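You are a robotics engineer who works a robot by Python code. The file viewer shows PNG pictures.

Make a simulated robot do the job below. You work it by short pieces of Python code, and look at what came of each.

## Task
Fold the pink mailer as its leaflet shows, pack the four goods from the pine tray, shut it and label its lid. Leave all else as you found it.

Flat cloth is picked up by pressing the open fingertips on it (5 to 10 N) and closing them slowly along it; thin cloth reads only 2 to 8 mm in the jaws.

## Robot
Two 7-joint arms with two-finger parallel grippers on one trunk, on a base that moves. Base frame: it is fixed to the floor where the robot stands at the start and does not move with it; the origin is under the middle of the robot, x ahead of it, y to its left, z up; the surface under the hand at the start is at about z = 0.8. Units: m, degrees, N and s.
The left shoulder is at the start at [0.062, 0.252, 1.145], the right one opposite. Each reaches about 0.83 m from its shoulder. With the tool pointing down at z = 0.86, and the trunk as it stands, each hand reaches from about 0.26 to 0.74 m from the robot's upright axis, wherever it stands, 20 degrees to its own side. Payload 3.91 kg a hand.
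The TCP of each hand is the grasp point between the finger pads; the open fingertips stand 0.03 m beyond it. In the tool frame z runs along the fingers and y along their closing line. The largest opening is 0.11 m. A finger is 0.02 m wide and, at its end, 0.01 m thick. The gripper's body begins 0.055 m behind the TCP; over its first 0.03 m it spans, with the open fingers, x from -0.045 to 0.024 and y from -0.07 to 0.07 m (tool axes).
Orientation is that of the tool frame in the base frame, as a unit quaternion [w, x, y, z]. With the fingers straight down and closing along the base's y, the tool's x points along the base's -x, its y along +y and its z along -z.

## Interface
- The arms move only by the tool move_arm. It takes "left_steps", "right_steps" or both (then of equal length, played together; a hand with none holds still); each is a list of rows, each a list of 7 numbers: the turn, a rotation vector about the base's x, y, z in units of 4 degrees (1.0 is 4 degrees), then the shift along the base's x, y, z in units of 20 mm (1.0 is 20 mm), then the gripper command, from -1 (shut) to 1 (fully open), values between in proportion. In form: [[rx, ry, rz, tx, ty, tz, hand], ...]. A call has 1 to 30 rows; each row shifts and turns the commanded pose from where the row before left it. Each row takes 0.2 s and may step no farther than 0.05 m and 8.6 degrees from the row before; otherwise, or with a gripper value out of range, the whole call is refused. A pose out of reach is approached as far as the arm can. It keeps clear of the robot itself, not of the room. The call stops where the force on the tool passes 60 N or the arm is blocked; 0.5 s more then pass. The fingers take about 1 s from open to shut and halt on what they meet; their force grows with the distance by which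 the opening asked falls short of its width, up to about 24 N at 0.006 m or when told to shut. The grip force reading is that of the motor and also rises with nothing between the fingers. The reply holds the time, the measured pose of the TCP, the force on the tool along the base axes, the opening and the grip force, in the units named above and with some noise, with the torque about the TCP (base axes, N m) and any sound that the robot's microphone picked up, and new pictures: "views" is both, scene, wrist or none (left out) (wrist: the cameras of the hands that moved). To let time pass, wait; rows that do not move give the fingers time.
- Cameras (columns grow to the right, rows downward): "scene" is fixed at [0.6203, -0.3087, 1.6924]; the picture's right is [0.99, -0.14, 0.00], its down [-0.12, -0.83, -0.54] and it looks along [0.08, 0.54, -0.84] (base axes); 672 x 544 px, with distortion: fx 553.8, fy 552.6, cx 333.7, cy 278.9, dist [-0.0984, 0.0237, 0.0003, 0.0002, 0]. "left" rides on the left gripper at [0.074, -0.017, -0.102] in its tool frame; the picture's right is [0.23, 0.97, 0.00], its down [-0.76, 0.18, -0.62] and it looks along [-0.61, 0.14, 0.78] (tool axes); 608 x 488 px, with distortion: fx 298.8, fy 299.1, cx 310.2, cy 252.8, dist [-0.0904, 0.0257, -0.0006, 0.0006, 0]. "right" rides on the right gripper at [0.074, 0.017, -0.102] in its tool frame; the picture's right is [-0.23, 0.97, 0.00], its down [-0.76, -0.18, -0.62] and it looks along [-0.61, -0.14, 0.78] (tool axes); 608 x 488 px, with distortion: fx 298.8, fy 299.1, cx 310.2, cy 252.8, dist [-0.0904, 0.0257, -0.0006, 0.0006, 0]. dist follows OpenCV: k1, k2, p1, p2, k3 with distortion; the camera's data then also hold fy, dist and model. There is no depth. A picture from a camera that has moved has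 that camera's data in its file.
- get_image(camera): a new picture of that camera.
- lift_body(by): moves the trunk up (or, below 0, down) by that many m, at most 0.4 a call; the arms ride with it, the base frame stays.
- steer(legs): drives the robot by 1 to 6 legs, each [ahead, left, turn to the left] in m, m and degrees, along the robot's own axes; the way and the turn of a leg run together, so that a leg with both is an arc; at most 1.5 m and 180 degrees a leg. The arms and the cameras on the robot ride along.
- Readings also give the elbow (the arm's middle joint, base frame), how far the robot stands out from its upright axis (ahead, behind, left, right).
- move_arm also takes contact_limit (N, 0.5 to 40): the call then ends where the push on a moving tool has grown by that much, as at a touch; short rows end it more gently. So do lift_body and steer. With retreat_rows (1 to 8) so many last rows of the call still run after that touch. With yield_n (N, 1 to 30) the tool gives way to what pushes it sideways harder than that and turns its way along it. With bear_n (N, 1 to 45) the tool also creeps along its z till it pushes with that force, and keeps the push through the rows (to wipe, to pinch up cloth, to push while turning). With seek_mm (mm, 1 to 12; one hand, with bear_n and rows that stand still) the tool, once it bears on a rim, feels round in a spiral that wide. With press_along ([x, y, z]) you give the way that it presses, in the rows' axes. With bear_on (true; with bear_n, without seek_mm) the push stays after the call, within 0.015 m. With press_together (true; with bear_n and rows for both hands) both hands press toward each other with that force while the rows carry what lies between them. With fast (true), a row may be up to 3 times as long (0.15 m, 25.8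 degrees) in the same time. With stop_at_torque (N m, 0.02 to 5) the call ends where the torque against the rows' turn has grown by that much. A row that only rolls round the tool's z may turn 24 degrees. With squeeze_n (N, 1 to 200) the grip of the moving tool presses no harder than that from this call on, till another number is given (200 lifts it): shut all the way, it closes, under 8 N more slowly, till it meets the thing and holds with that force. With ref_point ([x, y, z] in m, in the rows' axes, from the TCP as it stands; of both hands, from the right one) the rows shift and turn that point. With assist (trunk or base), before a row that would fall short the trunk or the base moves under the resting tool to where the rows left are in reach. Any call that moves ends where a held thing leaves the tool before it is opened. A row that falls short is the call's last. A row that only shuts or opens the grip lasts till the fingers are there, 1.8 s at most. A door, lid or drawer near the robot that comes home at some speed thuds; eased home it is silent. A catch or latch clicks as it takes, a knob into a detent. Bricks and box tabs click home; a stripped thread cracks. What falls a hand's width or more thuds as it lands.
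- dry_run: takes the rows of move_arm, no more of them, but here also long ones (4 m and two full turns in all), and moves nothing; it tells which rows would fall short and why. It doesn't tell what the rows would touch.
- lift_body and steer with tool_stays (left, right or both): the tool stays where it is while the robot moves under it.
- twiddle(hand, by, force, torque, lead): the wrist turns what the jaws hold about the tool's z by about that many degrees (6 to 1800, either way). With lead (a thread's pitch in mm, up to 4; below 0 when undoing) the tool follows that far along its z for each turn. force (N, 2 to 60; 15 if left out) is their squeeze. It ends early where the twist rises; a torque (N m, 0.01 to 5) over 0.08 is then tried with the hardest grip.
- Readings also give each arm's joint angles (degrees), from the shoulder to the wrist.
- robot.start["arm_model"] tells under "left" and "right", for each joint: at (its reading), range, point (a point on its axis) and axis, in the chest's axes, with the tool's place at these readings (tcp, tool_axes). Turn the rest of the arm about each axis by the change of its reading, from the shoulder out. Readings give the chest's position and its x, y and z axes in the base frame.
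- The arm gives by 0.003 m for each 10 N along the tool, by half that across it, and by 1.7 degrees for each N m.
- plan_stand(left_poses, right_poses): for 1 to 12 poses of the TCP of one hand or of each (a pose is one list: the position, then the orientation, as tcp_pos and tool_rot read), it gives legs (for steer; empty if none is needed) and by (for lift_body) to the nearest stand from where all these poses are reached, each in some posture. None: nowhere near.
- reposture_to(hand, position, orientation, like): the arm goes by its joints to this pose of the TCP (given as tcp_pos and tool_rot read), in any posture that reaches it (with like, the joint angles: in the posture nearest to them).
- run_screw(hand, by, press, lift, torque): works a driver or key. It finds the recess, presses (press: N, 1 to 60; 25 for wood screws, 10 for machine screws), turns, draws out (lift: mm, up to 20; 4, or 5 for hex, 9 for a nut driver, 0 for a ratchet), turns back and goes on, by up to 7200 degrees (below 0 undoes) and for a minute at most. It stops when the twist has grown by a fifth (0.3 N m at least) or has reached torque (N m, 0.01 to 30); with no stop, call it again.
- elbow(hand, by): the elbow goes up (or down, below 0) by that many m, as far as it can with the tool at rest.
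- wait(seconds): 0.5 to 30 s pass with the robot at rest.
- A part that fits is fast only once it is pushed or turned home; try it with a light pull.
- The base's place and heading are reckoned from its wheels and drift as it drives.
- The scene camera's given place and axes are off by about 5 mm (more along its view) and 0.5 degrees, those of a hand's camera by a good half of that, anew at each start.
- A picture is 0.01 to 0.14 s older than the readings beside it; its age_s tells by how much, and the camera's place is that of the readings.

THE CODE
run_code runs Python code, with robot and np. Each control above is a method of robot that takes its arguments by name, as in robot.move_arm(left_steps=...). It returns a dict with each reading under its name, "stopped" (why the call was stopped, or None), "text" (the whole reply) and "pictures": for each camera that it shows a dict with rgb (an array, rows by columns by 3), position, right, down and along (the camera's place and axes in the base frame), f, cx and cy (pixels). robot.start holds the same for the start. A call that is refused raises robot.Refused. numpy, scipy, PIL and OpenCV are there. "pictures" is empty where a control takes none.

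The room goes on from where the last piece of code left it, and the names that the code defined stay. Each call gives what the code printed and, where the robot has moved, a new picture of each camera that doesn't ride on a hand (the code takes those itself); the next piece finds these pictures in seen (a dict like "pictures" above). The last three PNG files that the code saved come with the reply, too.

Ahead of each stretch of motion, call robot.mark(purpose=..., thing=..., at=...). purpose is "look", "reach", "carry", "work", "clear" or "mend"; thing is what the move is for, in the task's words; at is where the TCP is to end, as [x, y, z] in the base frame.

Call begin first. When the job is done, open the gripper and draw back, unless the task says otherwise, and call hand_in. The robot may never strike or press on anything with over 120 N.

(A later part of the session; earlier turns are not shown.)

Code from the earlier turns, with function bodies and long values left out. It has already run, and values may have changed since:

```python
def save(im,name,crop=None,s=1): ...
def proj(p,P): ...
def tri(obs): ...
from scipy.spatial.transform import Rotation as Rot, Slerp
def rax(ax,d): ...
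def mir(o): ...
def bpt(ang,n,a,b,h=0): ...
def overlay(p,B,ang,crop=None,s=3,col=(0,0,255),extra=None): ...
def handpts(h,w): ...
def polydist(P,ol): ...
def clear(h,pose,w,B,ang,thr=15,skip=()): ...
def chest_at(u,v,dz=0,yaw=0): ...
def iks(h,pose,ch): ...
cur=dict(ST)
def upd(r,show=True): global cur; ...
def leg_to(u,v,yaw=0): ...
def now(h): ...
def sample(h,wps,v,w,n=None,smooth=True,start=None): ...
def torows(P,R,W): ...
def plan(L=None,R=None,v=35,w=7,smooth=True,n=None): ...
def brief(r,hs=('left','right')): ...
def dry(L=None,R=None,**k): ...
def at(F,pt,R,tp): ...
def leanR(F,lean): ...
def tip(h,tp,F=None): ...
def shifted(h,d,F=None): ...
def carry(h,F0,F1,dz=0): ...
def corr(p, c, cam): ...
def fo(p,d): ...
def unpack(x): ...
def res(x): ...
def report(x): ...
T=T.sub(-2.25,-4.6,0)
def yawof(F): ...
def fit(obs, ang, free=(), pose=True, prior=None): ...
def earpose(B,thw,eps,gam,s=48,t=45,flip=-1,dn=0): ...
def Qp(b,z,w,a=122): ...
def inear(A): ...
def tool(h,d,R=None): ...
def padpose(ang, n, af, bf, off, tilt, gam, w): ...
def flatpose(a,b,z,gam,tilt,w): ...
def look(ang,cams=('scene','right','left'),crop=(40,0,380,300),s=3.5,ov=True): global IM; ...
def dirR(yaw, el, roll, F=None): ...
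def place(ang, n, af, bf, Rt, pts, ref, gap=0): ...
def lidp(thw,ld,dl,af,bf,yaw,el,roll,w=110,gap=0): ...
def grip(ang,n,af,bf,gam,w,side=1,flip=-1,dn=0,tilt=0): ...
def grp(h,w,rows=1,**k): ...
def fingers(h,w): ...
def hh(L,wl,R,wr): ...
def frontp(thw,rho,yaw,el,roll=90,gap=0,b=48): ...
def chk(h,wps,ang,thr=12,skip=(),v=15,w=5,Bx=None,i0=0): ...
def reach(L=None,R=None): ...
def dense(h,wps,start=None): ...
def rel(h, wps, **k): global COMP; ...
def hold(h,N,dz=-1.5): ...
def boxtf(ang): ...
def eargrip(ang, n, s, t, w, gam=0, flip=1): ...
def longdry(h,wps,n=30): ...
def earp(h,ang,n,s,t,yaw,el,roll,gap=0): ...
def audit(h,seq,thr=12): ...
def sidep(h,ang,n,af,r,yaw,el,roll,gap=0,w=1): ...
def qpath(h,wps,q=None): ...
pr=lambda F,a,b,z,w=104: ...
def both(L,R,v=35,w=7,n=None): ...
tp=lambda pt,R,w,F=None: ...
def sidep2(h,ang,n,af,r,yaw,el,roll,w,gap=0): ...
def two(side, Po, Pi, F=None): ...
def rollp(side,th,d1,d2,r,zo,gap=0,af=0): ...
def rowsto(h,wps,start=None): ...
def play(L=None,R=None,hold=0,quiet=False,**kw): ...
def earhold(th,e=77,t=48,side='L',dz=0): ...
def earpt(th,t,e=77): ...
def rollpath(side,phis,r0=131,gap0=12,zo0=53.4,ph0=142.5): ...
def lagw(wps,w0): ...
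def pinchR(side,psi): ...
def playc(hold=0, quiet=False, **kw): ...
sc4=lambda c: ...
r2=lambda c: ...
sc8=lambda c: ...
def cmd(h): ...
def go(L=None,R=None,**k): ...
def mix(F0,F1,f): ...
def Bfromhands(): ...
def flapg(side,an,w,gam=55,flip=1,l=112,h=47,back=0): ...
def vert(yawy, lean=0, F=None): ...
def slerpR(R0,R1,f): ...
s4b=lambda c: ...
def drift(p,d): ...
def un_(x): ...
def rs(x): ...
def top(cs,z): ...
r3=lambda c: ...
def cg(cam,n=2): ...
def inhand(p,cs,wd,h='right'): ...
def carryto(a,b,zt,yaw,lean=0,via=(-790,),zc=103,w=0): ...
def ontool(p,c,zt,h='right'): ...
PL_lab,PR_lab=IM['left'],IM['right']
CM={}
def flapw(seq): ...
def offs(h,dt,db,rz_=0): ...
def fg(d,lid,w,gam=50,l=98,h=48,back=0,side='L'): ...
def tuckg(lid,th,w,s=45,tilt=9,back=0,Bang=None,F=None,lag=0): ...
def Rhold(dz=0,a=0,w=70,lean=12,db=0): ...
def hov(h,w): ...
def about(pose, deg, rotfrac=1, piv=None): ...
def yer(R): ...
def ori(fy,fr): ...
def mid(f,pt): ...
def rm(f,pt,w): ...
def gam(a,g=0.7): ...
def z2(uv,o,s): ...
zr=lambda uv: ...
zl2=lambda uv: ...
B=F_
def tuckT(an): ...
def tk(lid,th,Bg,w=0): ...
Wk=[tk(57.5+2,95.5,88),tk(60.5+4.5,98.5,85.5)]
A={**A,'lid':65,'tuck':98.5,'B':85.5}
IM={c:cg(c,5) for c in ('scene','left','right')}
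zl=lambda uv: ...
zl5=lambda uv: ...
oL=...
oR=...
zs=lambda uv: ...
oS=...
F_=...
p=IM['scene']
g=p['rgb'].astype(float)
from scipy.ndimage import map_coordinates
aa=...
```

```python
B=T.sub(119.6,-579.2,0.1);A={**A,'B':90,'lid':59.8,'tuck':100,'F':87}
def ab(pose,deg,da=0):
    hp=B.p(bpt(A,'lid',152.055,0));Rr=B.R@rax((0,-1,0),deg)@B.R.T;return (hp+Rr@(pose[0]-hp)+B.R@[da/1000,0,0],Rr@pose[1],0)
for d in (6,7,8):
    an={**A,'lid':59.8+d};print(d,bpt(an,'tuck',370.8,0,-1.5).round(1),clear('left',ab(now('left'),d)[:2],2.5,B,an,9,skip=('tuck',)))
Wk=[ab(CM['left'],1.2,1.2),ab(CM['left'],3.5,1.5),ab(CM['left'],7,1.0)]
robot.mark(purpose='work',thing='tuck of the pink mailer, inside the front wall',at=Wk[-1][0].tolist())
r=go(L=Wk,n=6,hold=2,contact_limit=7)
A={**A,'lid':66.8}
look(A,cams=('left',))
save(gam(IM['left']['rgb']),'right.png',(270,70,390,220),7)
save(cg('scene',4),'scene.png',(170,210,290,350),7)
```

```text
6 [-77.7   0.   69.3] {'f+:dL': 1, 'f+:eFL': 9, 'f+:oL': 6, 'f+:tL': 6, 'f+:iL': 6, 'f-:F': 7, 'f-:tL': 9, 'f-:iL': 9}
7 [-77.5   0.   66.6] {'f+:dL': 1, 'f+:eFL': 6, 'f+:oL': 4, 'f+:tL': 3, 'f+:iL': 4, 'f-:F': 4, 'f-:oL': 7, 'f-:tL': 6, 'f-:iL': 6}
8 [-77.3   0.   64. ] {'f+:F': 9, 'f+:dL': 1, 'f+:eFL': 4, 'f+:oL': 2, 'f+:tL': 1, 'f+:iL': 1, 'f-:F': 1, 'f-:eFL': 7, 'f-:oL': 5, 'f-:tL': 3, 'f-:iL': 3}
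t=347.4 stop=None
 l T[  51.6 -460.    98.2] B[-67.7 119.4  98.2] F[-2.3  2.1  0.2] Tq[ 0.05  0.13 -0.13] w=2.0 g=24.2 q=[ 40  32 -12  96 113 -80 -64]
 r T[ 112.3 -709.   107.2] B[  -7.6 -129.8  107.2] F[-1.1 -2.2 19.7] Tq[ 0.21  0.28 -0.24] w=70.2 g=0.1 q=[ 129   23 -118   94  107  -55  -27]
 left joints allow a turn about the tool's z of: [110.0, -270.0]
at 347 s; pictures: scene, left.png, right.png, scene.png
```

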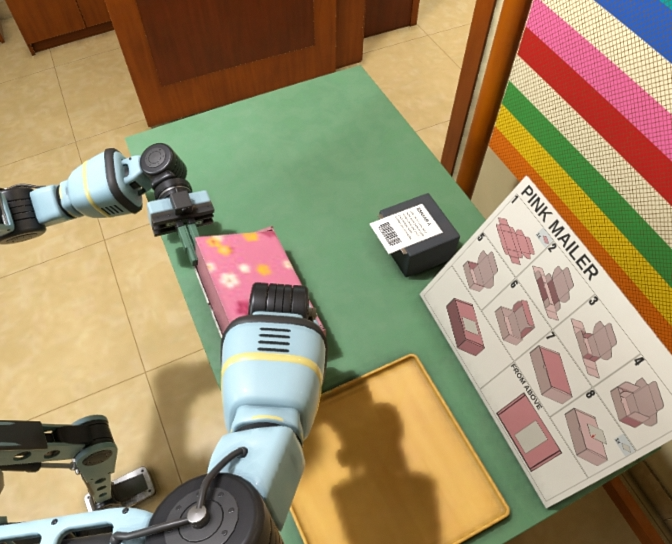

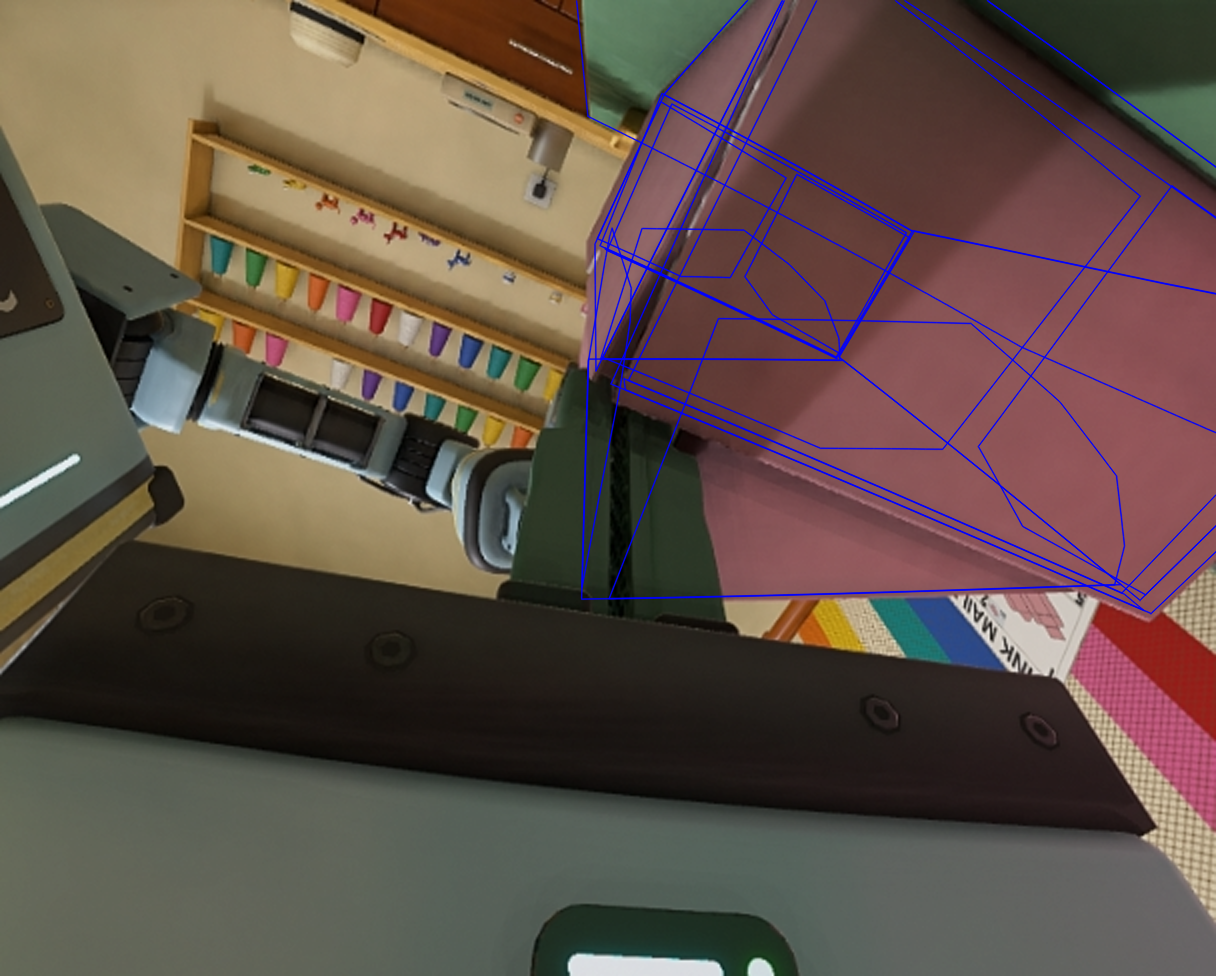

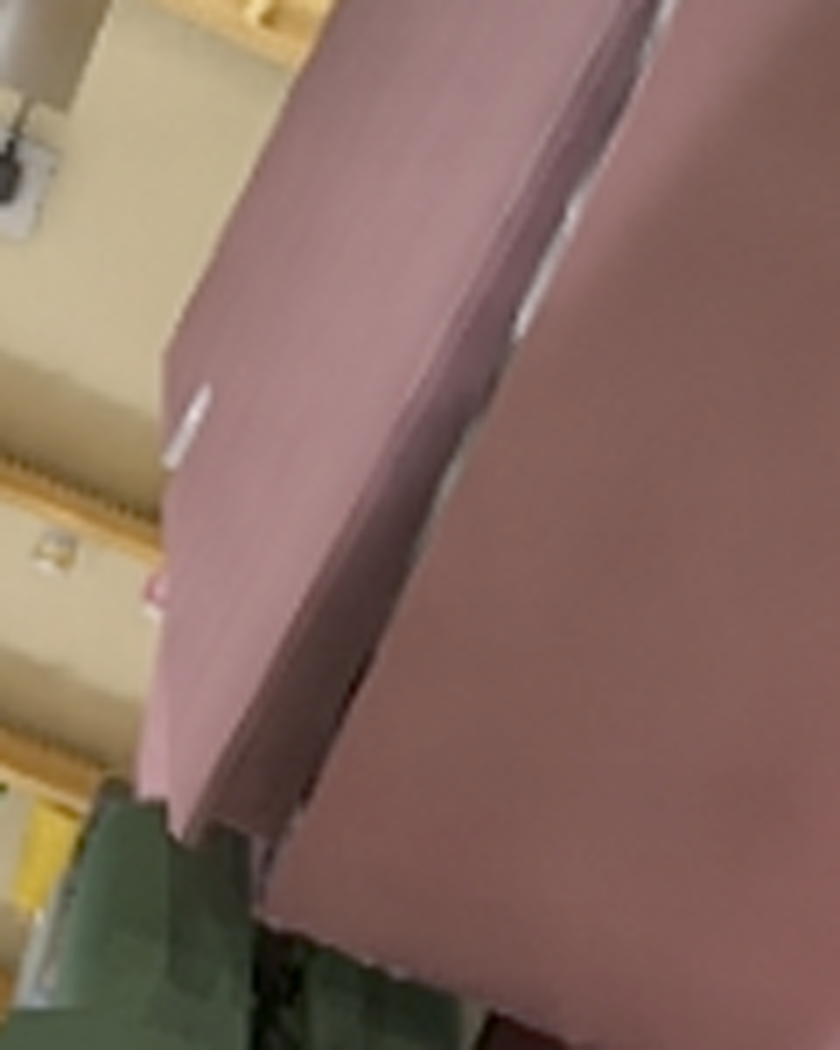

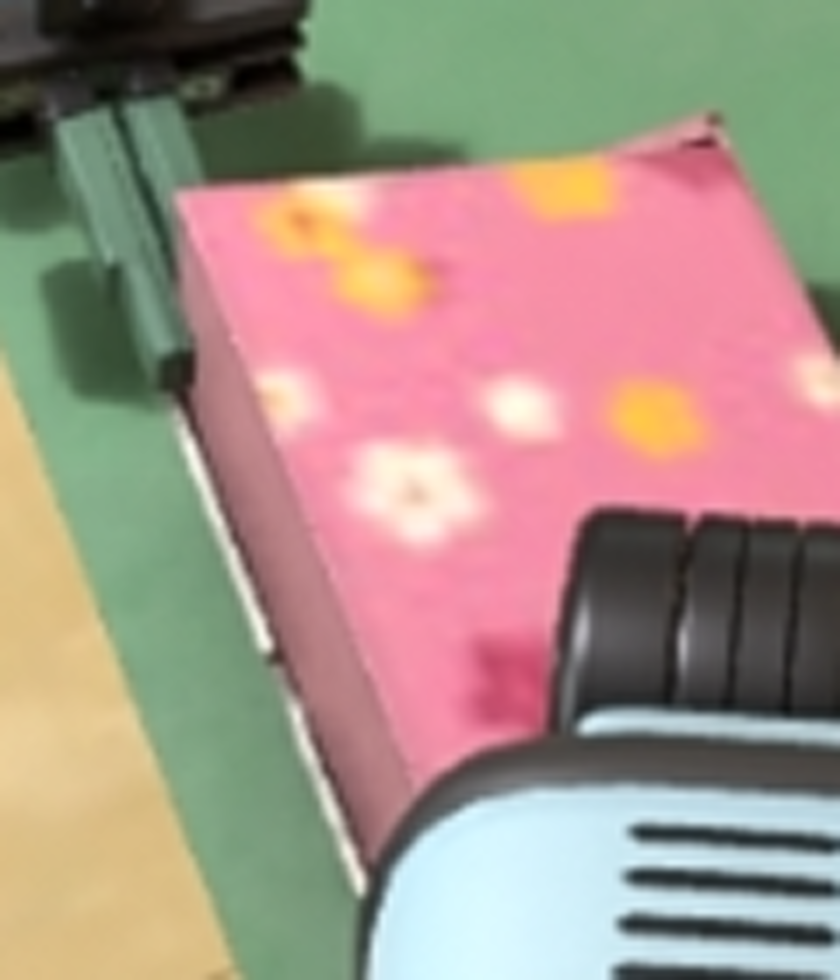

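```python
Rv=B.rot((0,0,-1),(-1,0,0));Rh=now('right')[1]
WR=[tp((-8,-125,92),Rh,62),tp((-12,-124,122),slerpR(Rh,Rv,.15),30),tp((-20,-100,142),slerpR(Rh,Rv,.45),8),tp((-25,-55,144),slerpR(Rh,Rv,.85),0),tp((-25,-25,136),Rv,0),tp((-25,-20,130),Rv,0)]
CM['right']=None
chk('right',WR,A,thr=8);print(longdry('right',WR,20))
print(hh(now('left'),2,WR[-1][:2],0))
robot.mark(purpose='reach',thing='lid of the pink mailer',at=WR[-1][0].tolist())
r=go(R=WR,v=20,w=6,quiet=True)
r=go(R=[tp((-25,-20,125),Rv,0)],n=3,hold=1,contact_limit=3)
look(A,cams=('right',))
```

```text
right 14 {'f+:dR': (6, 4), 'f+:eFR': (2, 0), 'f+:oR': (1, 0), 'f+:tR': (1, 0), 'f+:iR': (2, 0), 'f-:dR': (7, 0), 'f-:eBR': (5, 0), 'f-:oR': (0, 0), 'f-:tR': (1, 0), 'f-:iR': (3, 0), 'f+:lid': (4, 13)}
every row is in reach
107
t=351.1 stop=stopped in row 3 (right hand): the force on the tool changed by as much as was asked; the commanded pose now lies on the row's line, as far along as the tool got
 l T[  54.4 -461.4   95.6] B[-64.9 118.   95.6] F[-0.5  0.2  0.5] Tq[0.01 0.08 0.03] w=2.0 g=23.6 q=[ 40  32 -12  96 113 -80 -63]
 r T[  93.9 -599.9  156.2] B[-25.7 -20.7 156.2] F[-0.5  0.4 -0.2] Tq[0.01 0.01 0.03] w=0.0 g=18.2 q=[ 133    1 -114   81  113  -71  -18]
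 right joints allow a turn about the tool's z of: [170.0, -150.0]
 stopped in row 3 (right hand): the force on the tool changed by as much as was asked; the commanded pose now lies on the row's line, as far along as the tool got
at 351 s; pictures: scene, right.png
```

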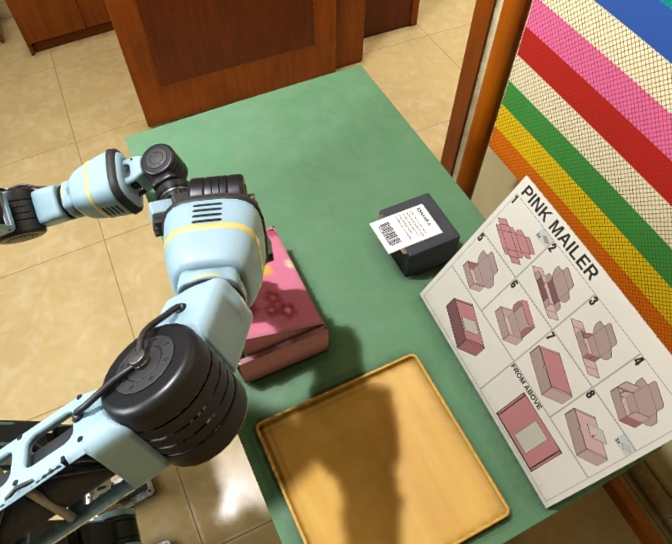

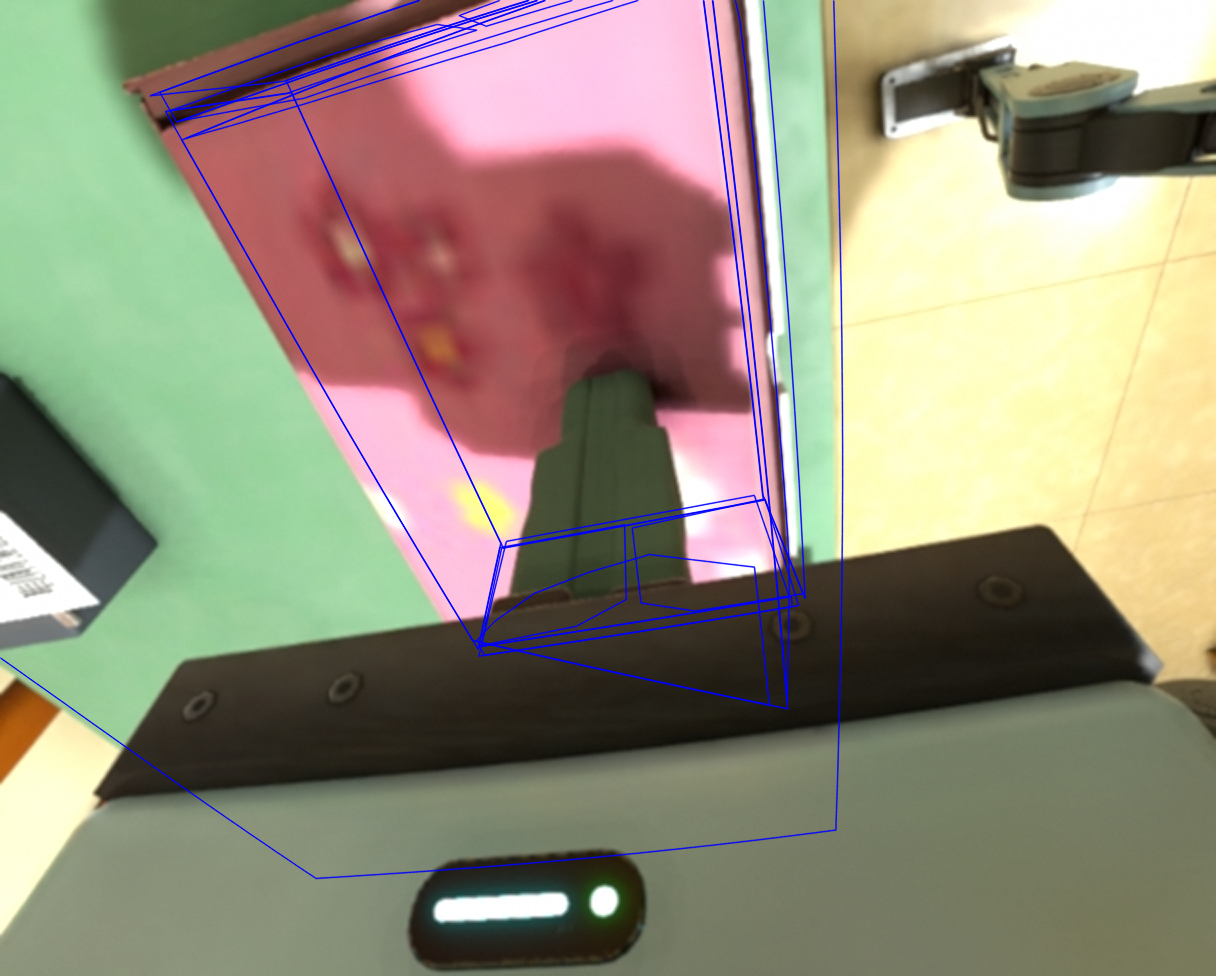

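```python
ps=cg('scene',5)
save(ps,'scene.png',(355,180,475,290),9)
save(PL_lab,'left.png',(385,160,545,290),7)
save(PR_lab,'right.png',(80,160,240,290),7)
print(T.inv(PL_lab['position']).round(),T.inv(PR_lab['position']).round())
```

```text
[ 181. -270.  290.] [ 193. -889.  286.]
at 351 s; pictures: scene.png, left.png, right.png
```

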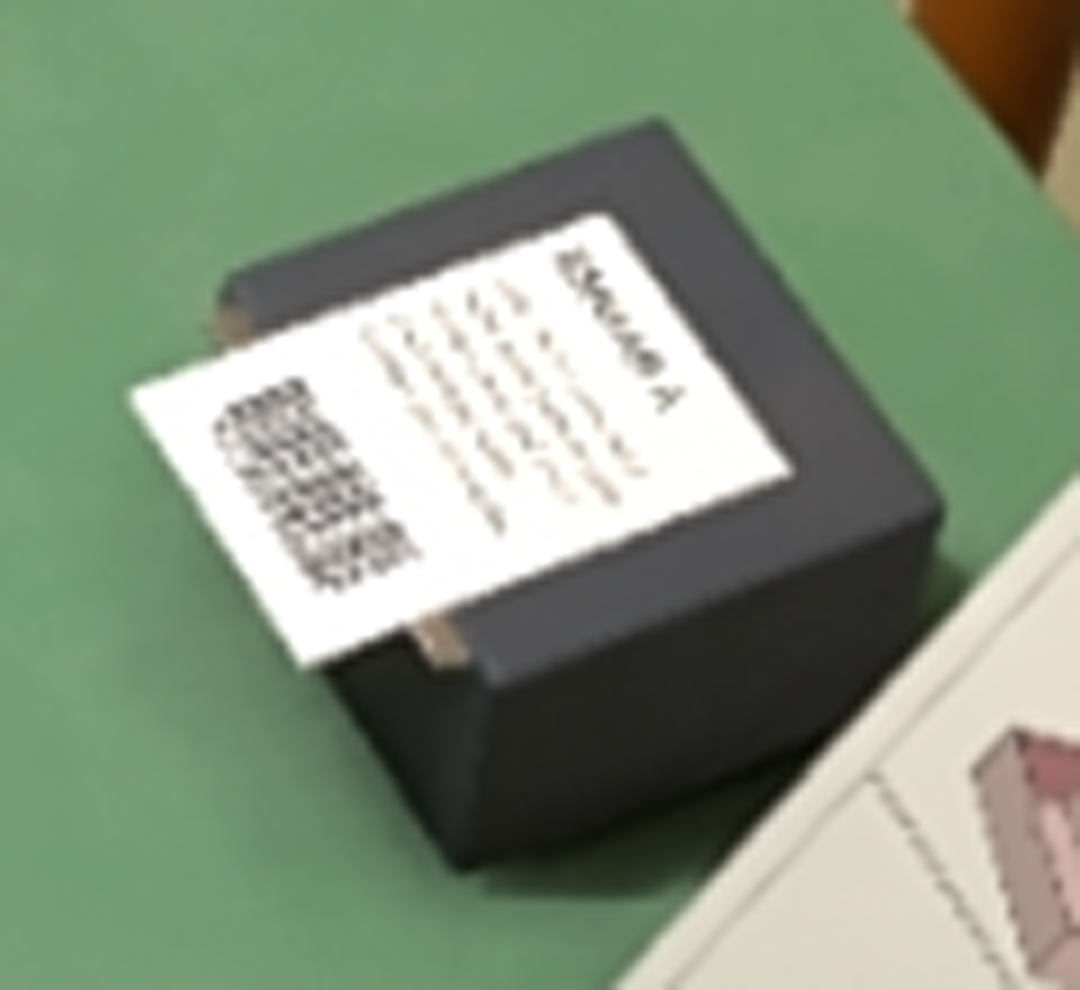

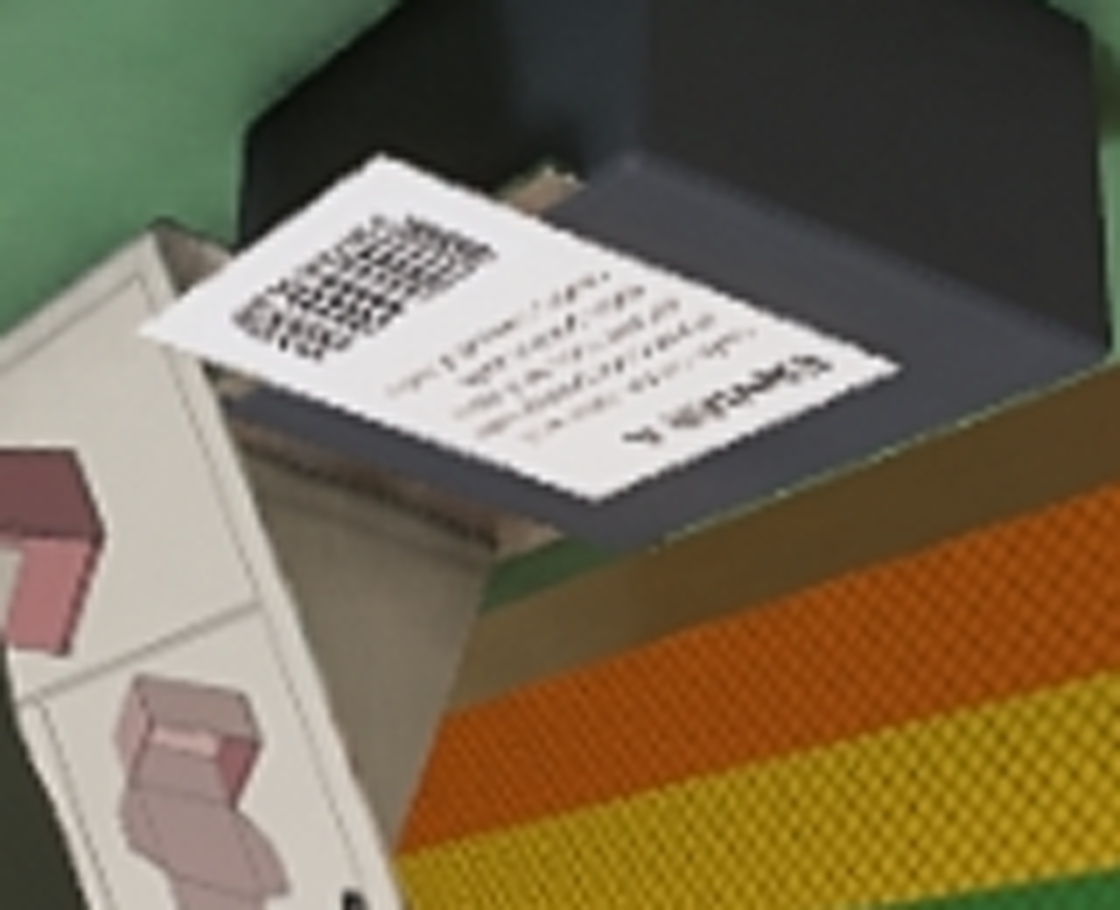

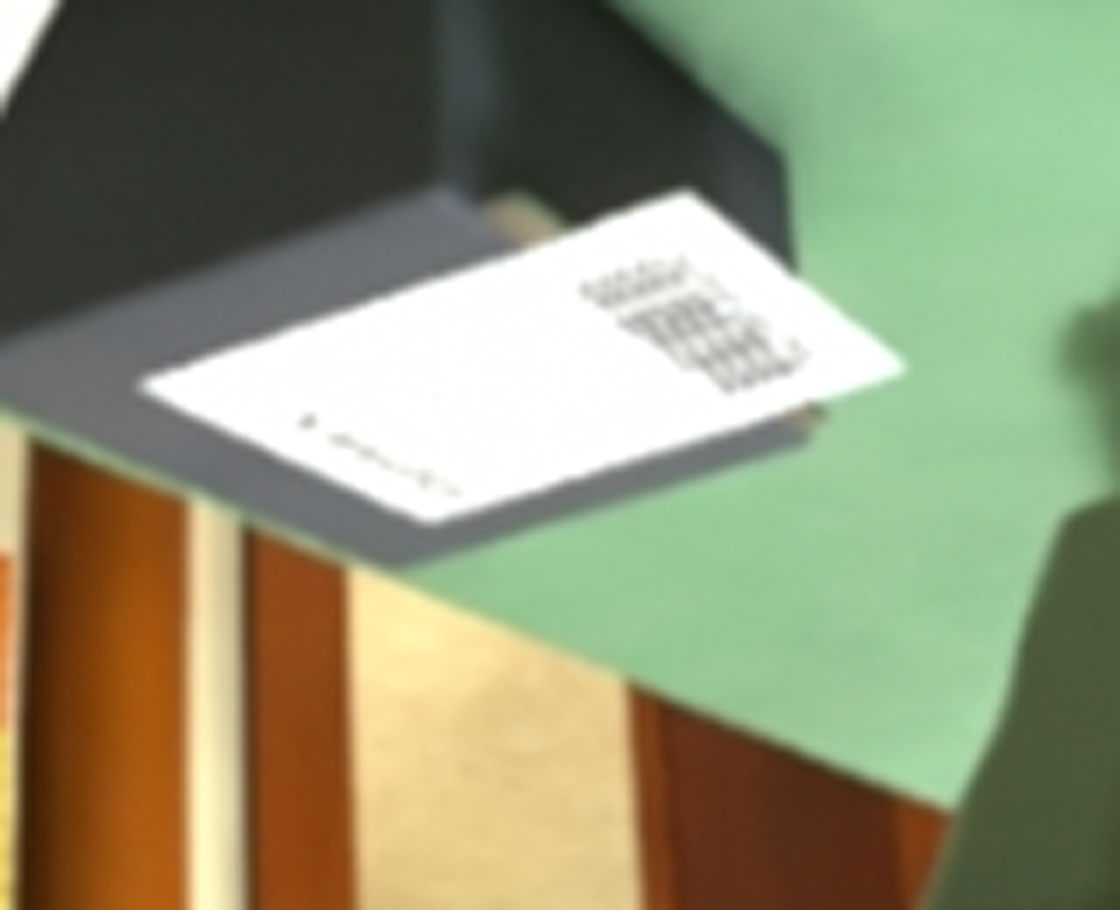

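```python
us=lambda c:(np.array(c)+.5)/9+(355,180)-.5;ul=lambda c:(np.array(c)+.5)/7+(385,160)-.5;ur=lambda c:(np.array(c)+.5)/7+(80,160)-.5
LC={}
for n,s,l,r_ in (('FL',(127,393),(381,153),(909,368)),('FR',(303,671),(136,331),(690,188)),('BR',(797,472),(596,501),(134,385)),('BL',(604,210),(905,368),(430,524)),
   ('barR',(440,668),None,(520,193)),('barL',(210,317),(550,166),(826,413)),('dFR',(497,688),None,(440,187)),('dFL',(232,272),(632,152),(806,442)),('dBL',(661,117),(1110,357),(395,570))):
    o=[(ps,us(s))]+([(PL_lab,ul(l))] if l else [])+[(PR_lab,ur(r_))]
    X,res=tri(o);LC[n]=X;X2=tri(o[1:])[0] if l else X;print(n,T.inv(X).round(1),T.inv(X2).round(1),res)
save(ps,'scene.png',(415,170,672,510),3)
```

```text
FL [ 366.5 -531.1   75.2] [ 366.2 -531.5   74.9] [array([-0.2,  0.5]), array([0.8, 0.5]), array([0.2, 0. ])]
FR [ 366.1 -608.2   74.4] [ 365.7 -608.4   74.3] [array([-0.3,  0.3]), array([0.4, 0.2]), array([-0.1,  0.1])]
BR [ 481.1 -609.2   76.1] [ 480.2 -609.4   75.9] [array([-0.6,  0.6]), array([0.8, 0.5]), array([-0.3,  0.1])]
BL [ 481.1 -531.7   76.8] [ 480.6 -532.2   76.5] [array([-0.3,  0.6]), array([0.8, 0.5]), array([0.1, 0.1])]
barR [ 393.8 -616.3   69.9] [ 393.8 -616.3   69.9] [array([-0.2, -0.1]), array([-0.4, -0. ])]
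barL [ 391.9 -520.2   73.9] [ 391.5 -521.1   73.3] [array([-0.2,  0.8]), array([1. , 0.4]), array([0.2, 0.4])]
dFR [ 401.2 -626.6   71.7] [ 401.2 -626.6   71.7] [array([-0.1, -0. ]), array([-0.3, -0. ])]
dFL [ 401.6 -511.2   73.4] [ 401.  -512.2   72.8] [array([-0.4,  1. ]), array([1.7, 1.2]), array([ 0.4, -0.1])]
dBL [ 507.1 -512.1   73.9] [ 506.3 -512.5   73.6] [array([-0.4,  0.7]), array([0.9, 0.4]), array([-0.2,  0.3])]
at 351 s; pictures: scene.png
```

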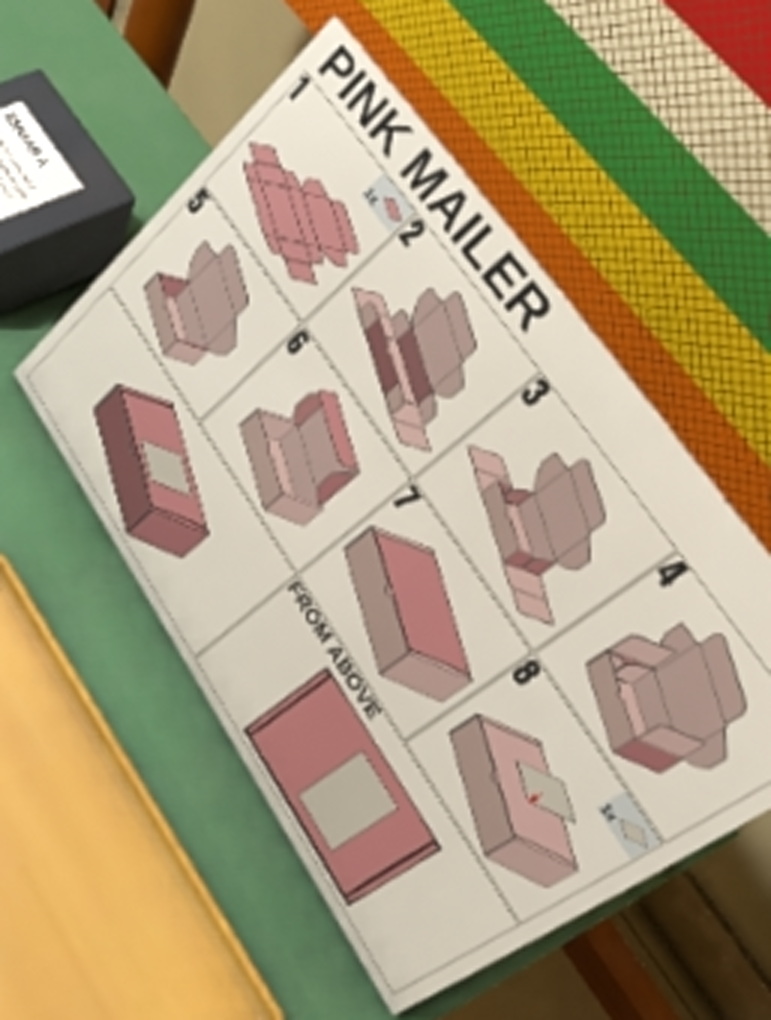

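```python
B=T.sub(123.5,-579.2,0.1)
P,R=CM['left'];y=R[:,1];z=R[:,2]
WL=[(P-y*.0035+[0,0,.0005],R,9),(P-y*.004-z*.012+[0,0,.001],R,10),(P-y*.004-z*.036+[0,0,.003],R,12)]
robot.mark(purpose='clear',thing='tuck of the pink mailer',at=WL[-1][0].tolist())
r=playc(L=[WL[0],WL[0],WL[1],(P-y*.004-z*.026+[0,0,.002],R,11),WL[2]])
t0=tip('right',(0,0,30));print(t0)
hp=np.array([75.5,0,78]);c0=t0+[-9,0,0]
ang0=np.degrees(np.arctan2(c0[2]-79.5,hp[0]-c0[0]));rad=np.hypot(c0[2]-79.5,hp[0]-c0[0]);print(ang0,rad)
WP=[tp((hp[0]-rad*np.cos(np.radians(a))+9,-20,79.5+rad*np.sin(np.radians(a))),Rv,0) for a in np.linspace(ang0,-2,7)[1:]]
look(A,cams=('left',),ov=False)
```

```text
t=352.7 stop=None
 l T[  50.2 -426.   106.1] B[-73.1 153.3 106.1] F[ 0.5 -0.6 -0.6] Tq[0.01 0.03 0.05] w=11.9 g=0.3 q=[ 39  35  -8  96 116 -84 -64]
 r T[  93.4 -602.3  156.2] B[-30.2 -23.  156.2] F[ 0.  -0.2 -0.7] Tq[-0.03 -0.    0.  ] w=0.0 g=18.6 q=[ 133    1 -114   81  113  -71  -18]
 left joints allow a turn about the tool's z of: [110.0, -260.0]
[-30.459 -23.249 126.202]
22.109489668891054 124.08322231320966
at 353 s; pictures: scene, left.png
```

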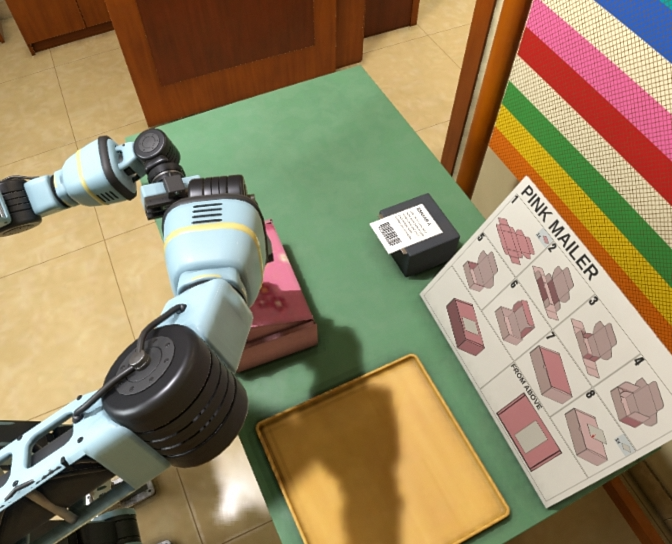

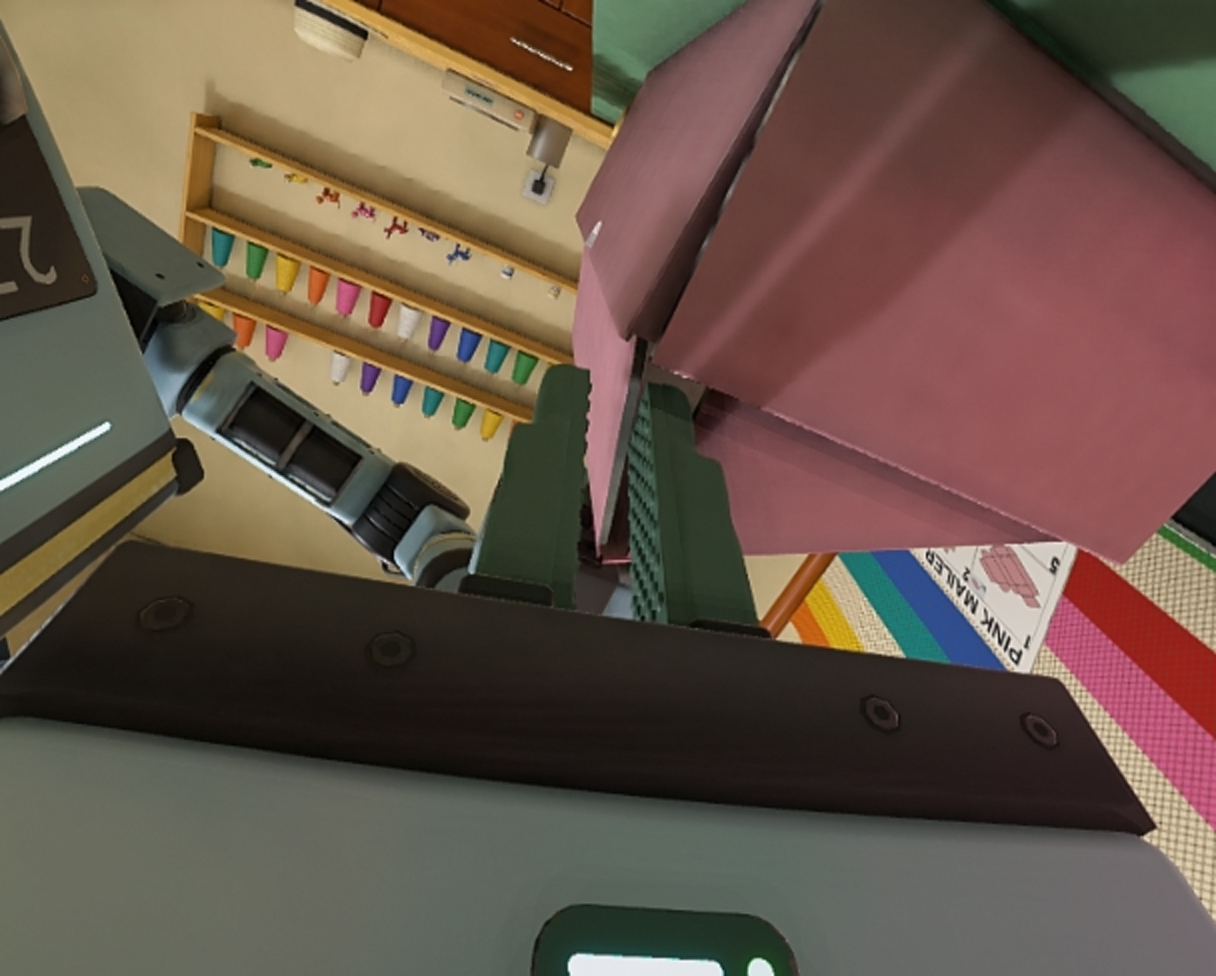

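```python
look(A,crop=(200,190,400,400),s=5)
brief({**cur,'stopped':None,'text':''})
```

```text
t=352.7 stop=None
 l T[  50.2 -426.   106.1] B[-73.1 153.3 106.1] F[ 0.5 -0.6 -0.6] Tq[0.01 0.03 0.05] w=11.9 g=0.3 q=[ 39  35  -8  96 116 -84 -64]
 r T[  93.4 -602.3  156.2] B[-30.2 -23.  156.2] F[ 0.  -0.2 -0.7] Tq[-0.03 -0.    0.  ] w=0.0 g=18.6 q=[ 133    1 -114   81  113  -71  -18]
at 353 s; pictures: scene.png, right.png, left.png
```

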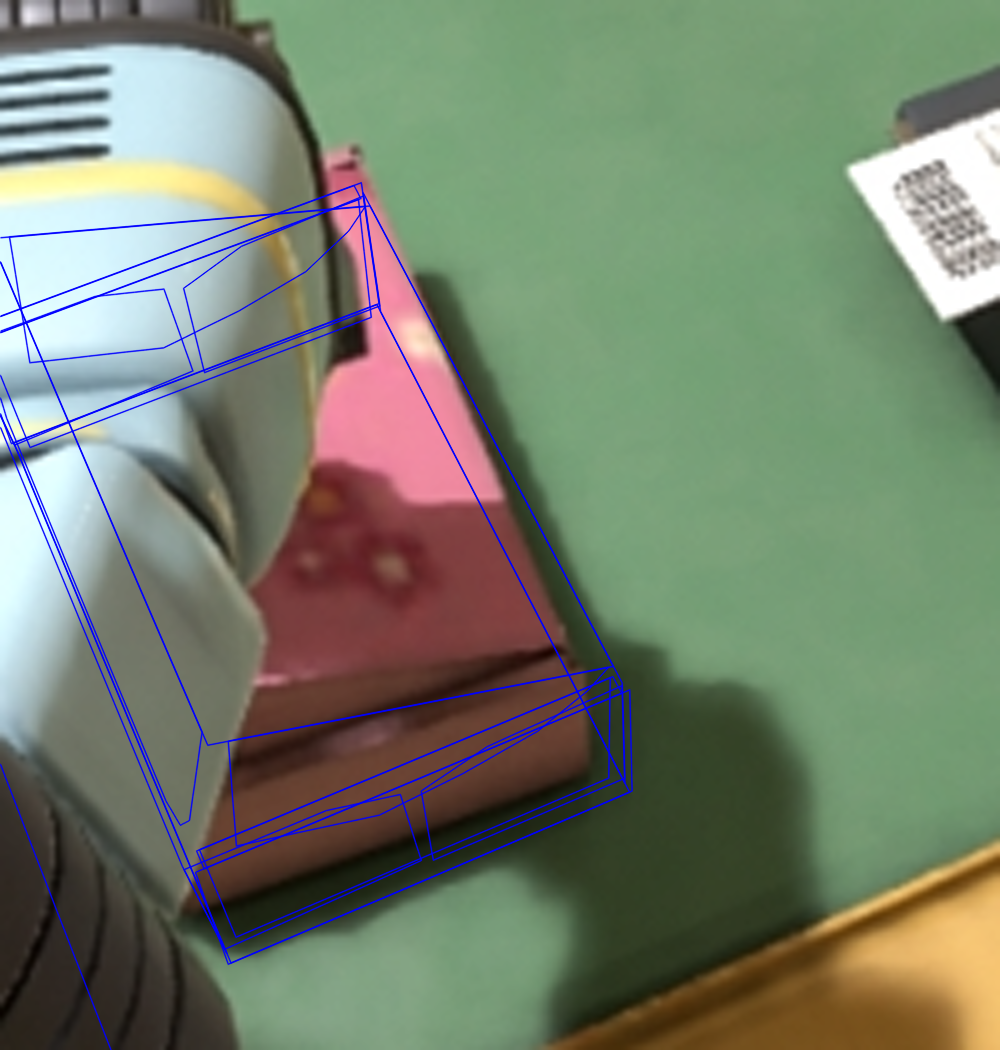

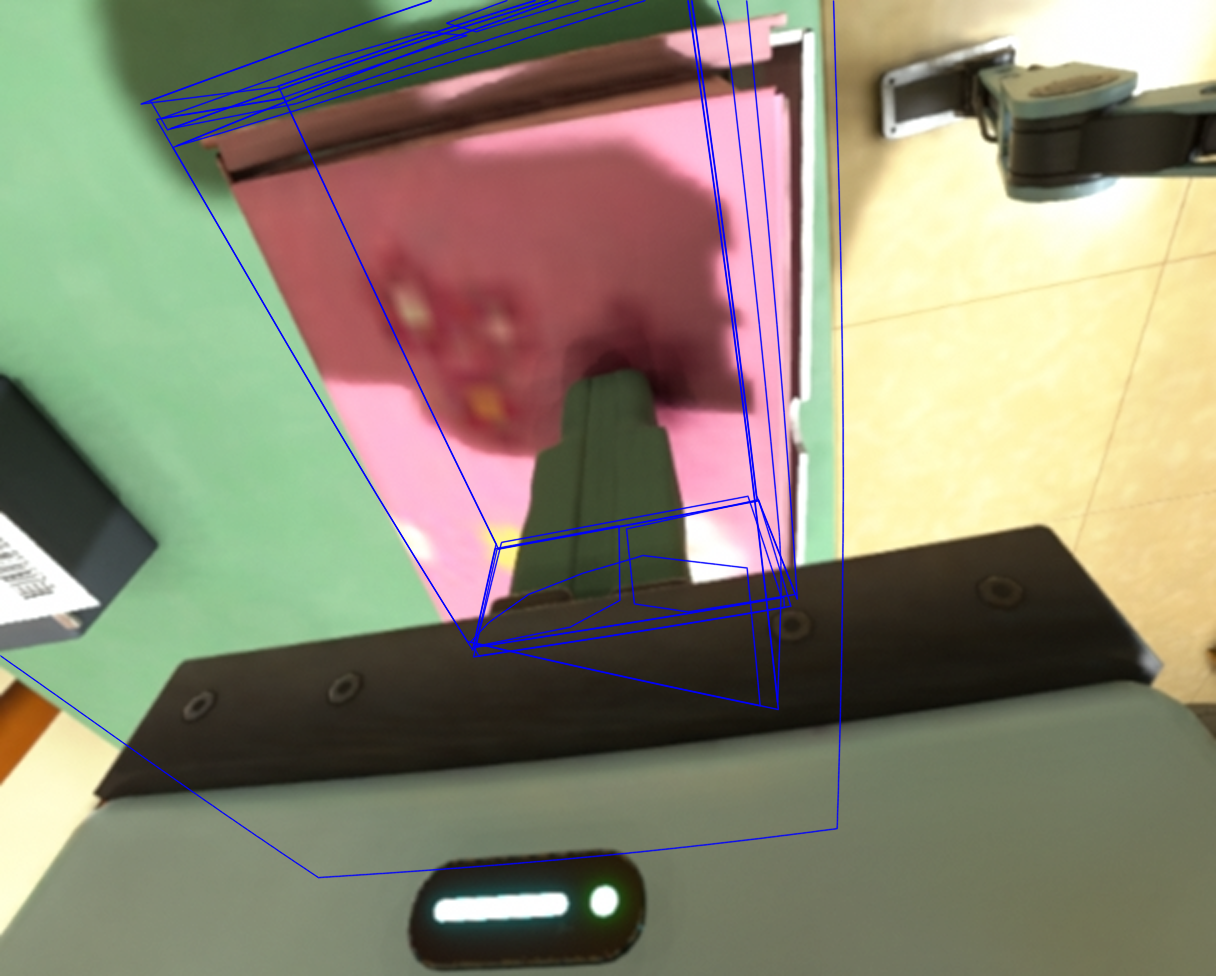

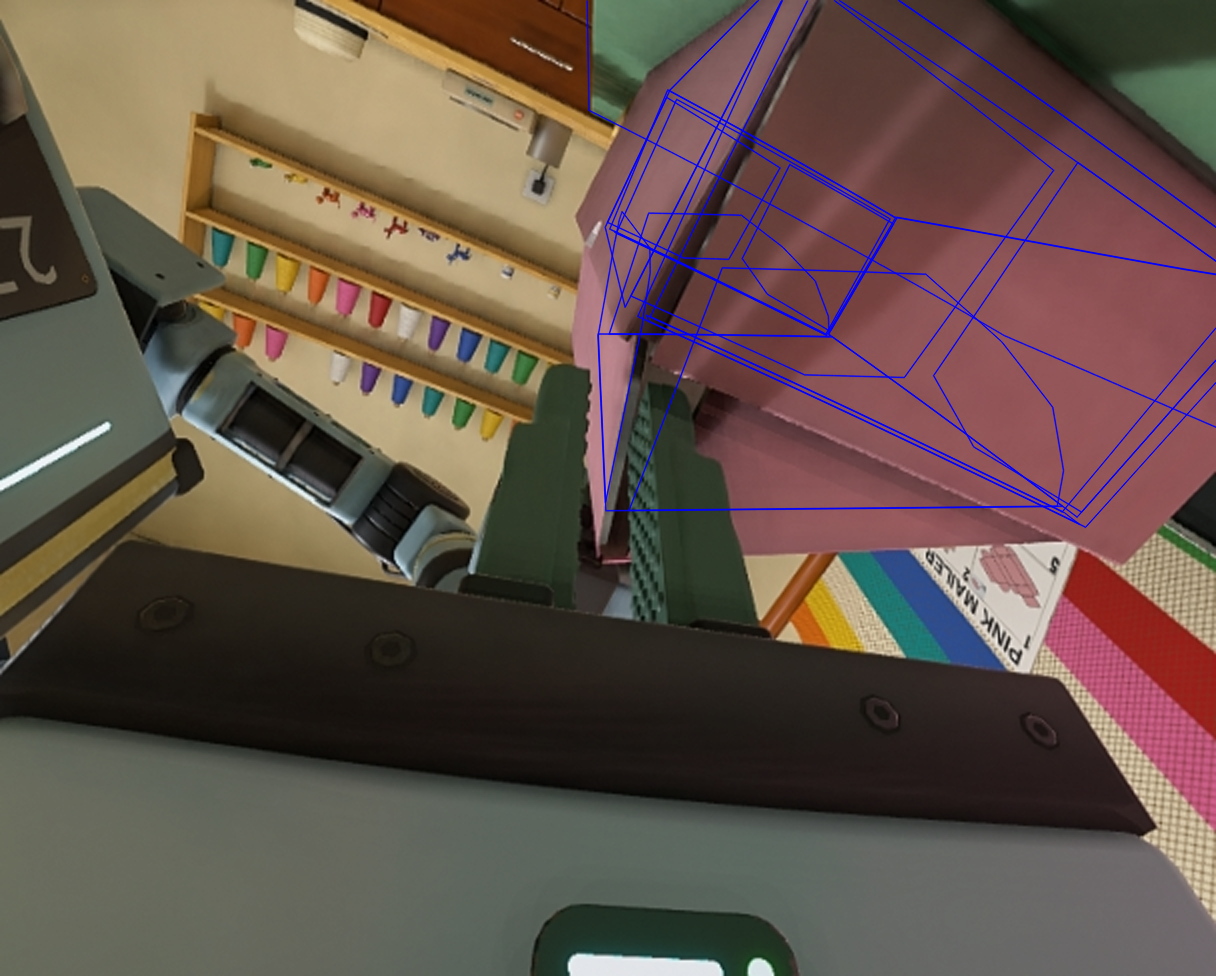

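```python
obs=[('scene','oL',(76.5,195.2,-1.5),(357,146)),('scene','oR',(76.5,-195.2,-1.5),(585,671)),('scene','oR',(76.5,-117.7,-1.5),(590,772)),('scene','oR',(-76.5,-117.7,-1.5),(186,913)),
 ('right','oR',(76.5,-195.2,-1.5),(201,143)),('right','oR',(-76.5,-195.2,-1.5),(787,14)),('right','F',(-153,-113.8,-1.5),(812,30)),('right','lid',(299.2,-106.9,-1.5),(776,89)),
 ('left','F',(-153,113.8,-1.5),(622,338)),('left','F',(-153,-113.8,-1.5),(575,217)),('left','oL',(-76.5,195.2,-1.5),(652,362)),('left','oL',(76.5,195.2,-1.5),(1127,563)),('left','tuck',(300,102,-1.5),(603,543))]
F_,a_=fit(obs,{**A,'lid':68,'tuck':98},('lid','F'))
B=F_;A={**A,**a_}
print(tip('left',(0,0,30)).round(1),tip('right',(0,0,30)).round(1),clear('left',now('left'),12,B,A,12))
save(overlay(IM['left'],B,A,None,2),'left.png');save(overlay(IM['right'],B,A,None,2),'right.png')
```

```text
pose [ 119.1 -560.8   -3.3] {'lid': np.float64(66.7), 'F': np.float64(84.7)} res [-1.5  1.5 -0.9  0.4 -0.8  0.7 -3.   3.   2.7  0.  -2.  -1.   0.4  1.  -4.3  2.7 -0.  -4.   2.6  0.2  1.8 -3.9  0.1 -2.6  1.6 -0.5]
[-75.5 101.  101.5] [-23.6 -43.1 126.2] {'f+:tuck': 0, 'f+:dL': 2, 'f+:oL': 12, 'f+:tL': 11, 'f+:iL': 11, 'f-:tuck': 12}
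at 353 s; pictures: left.png, right.png
```

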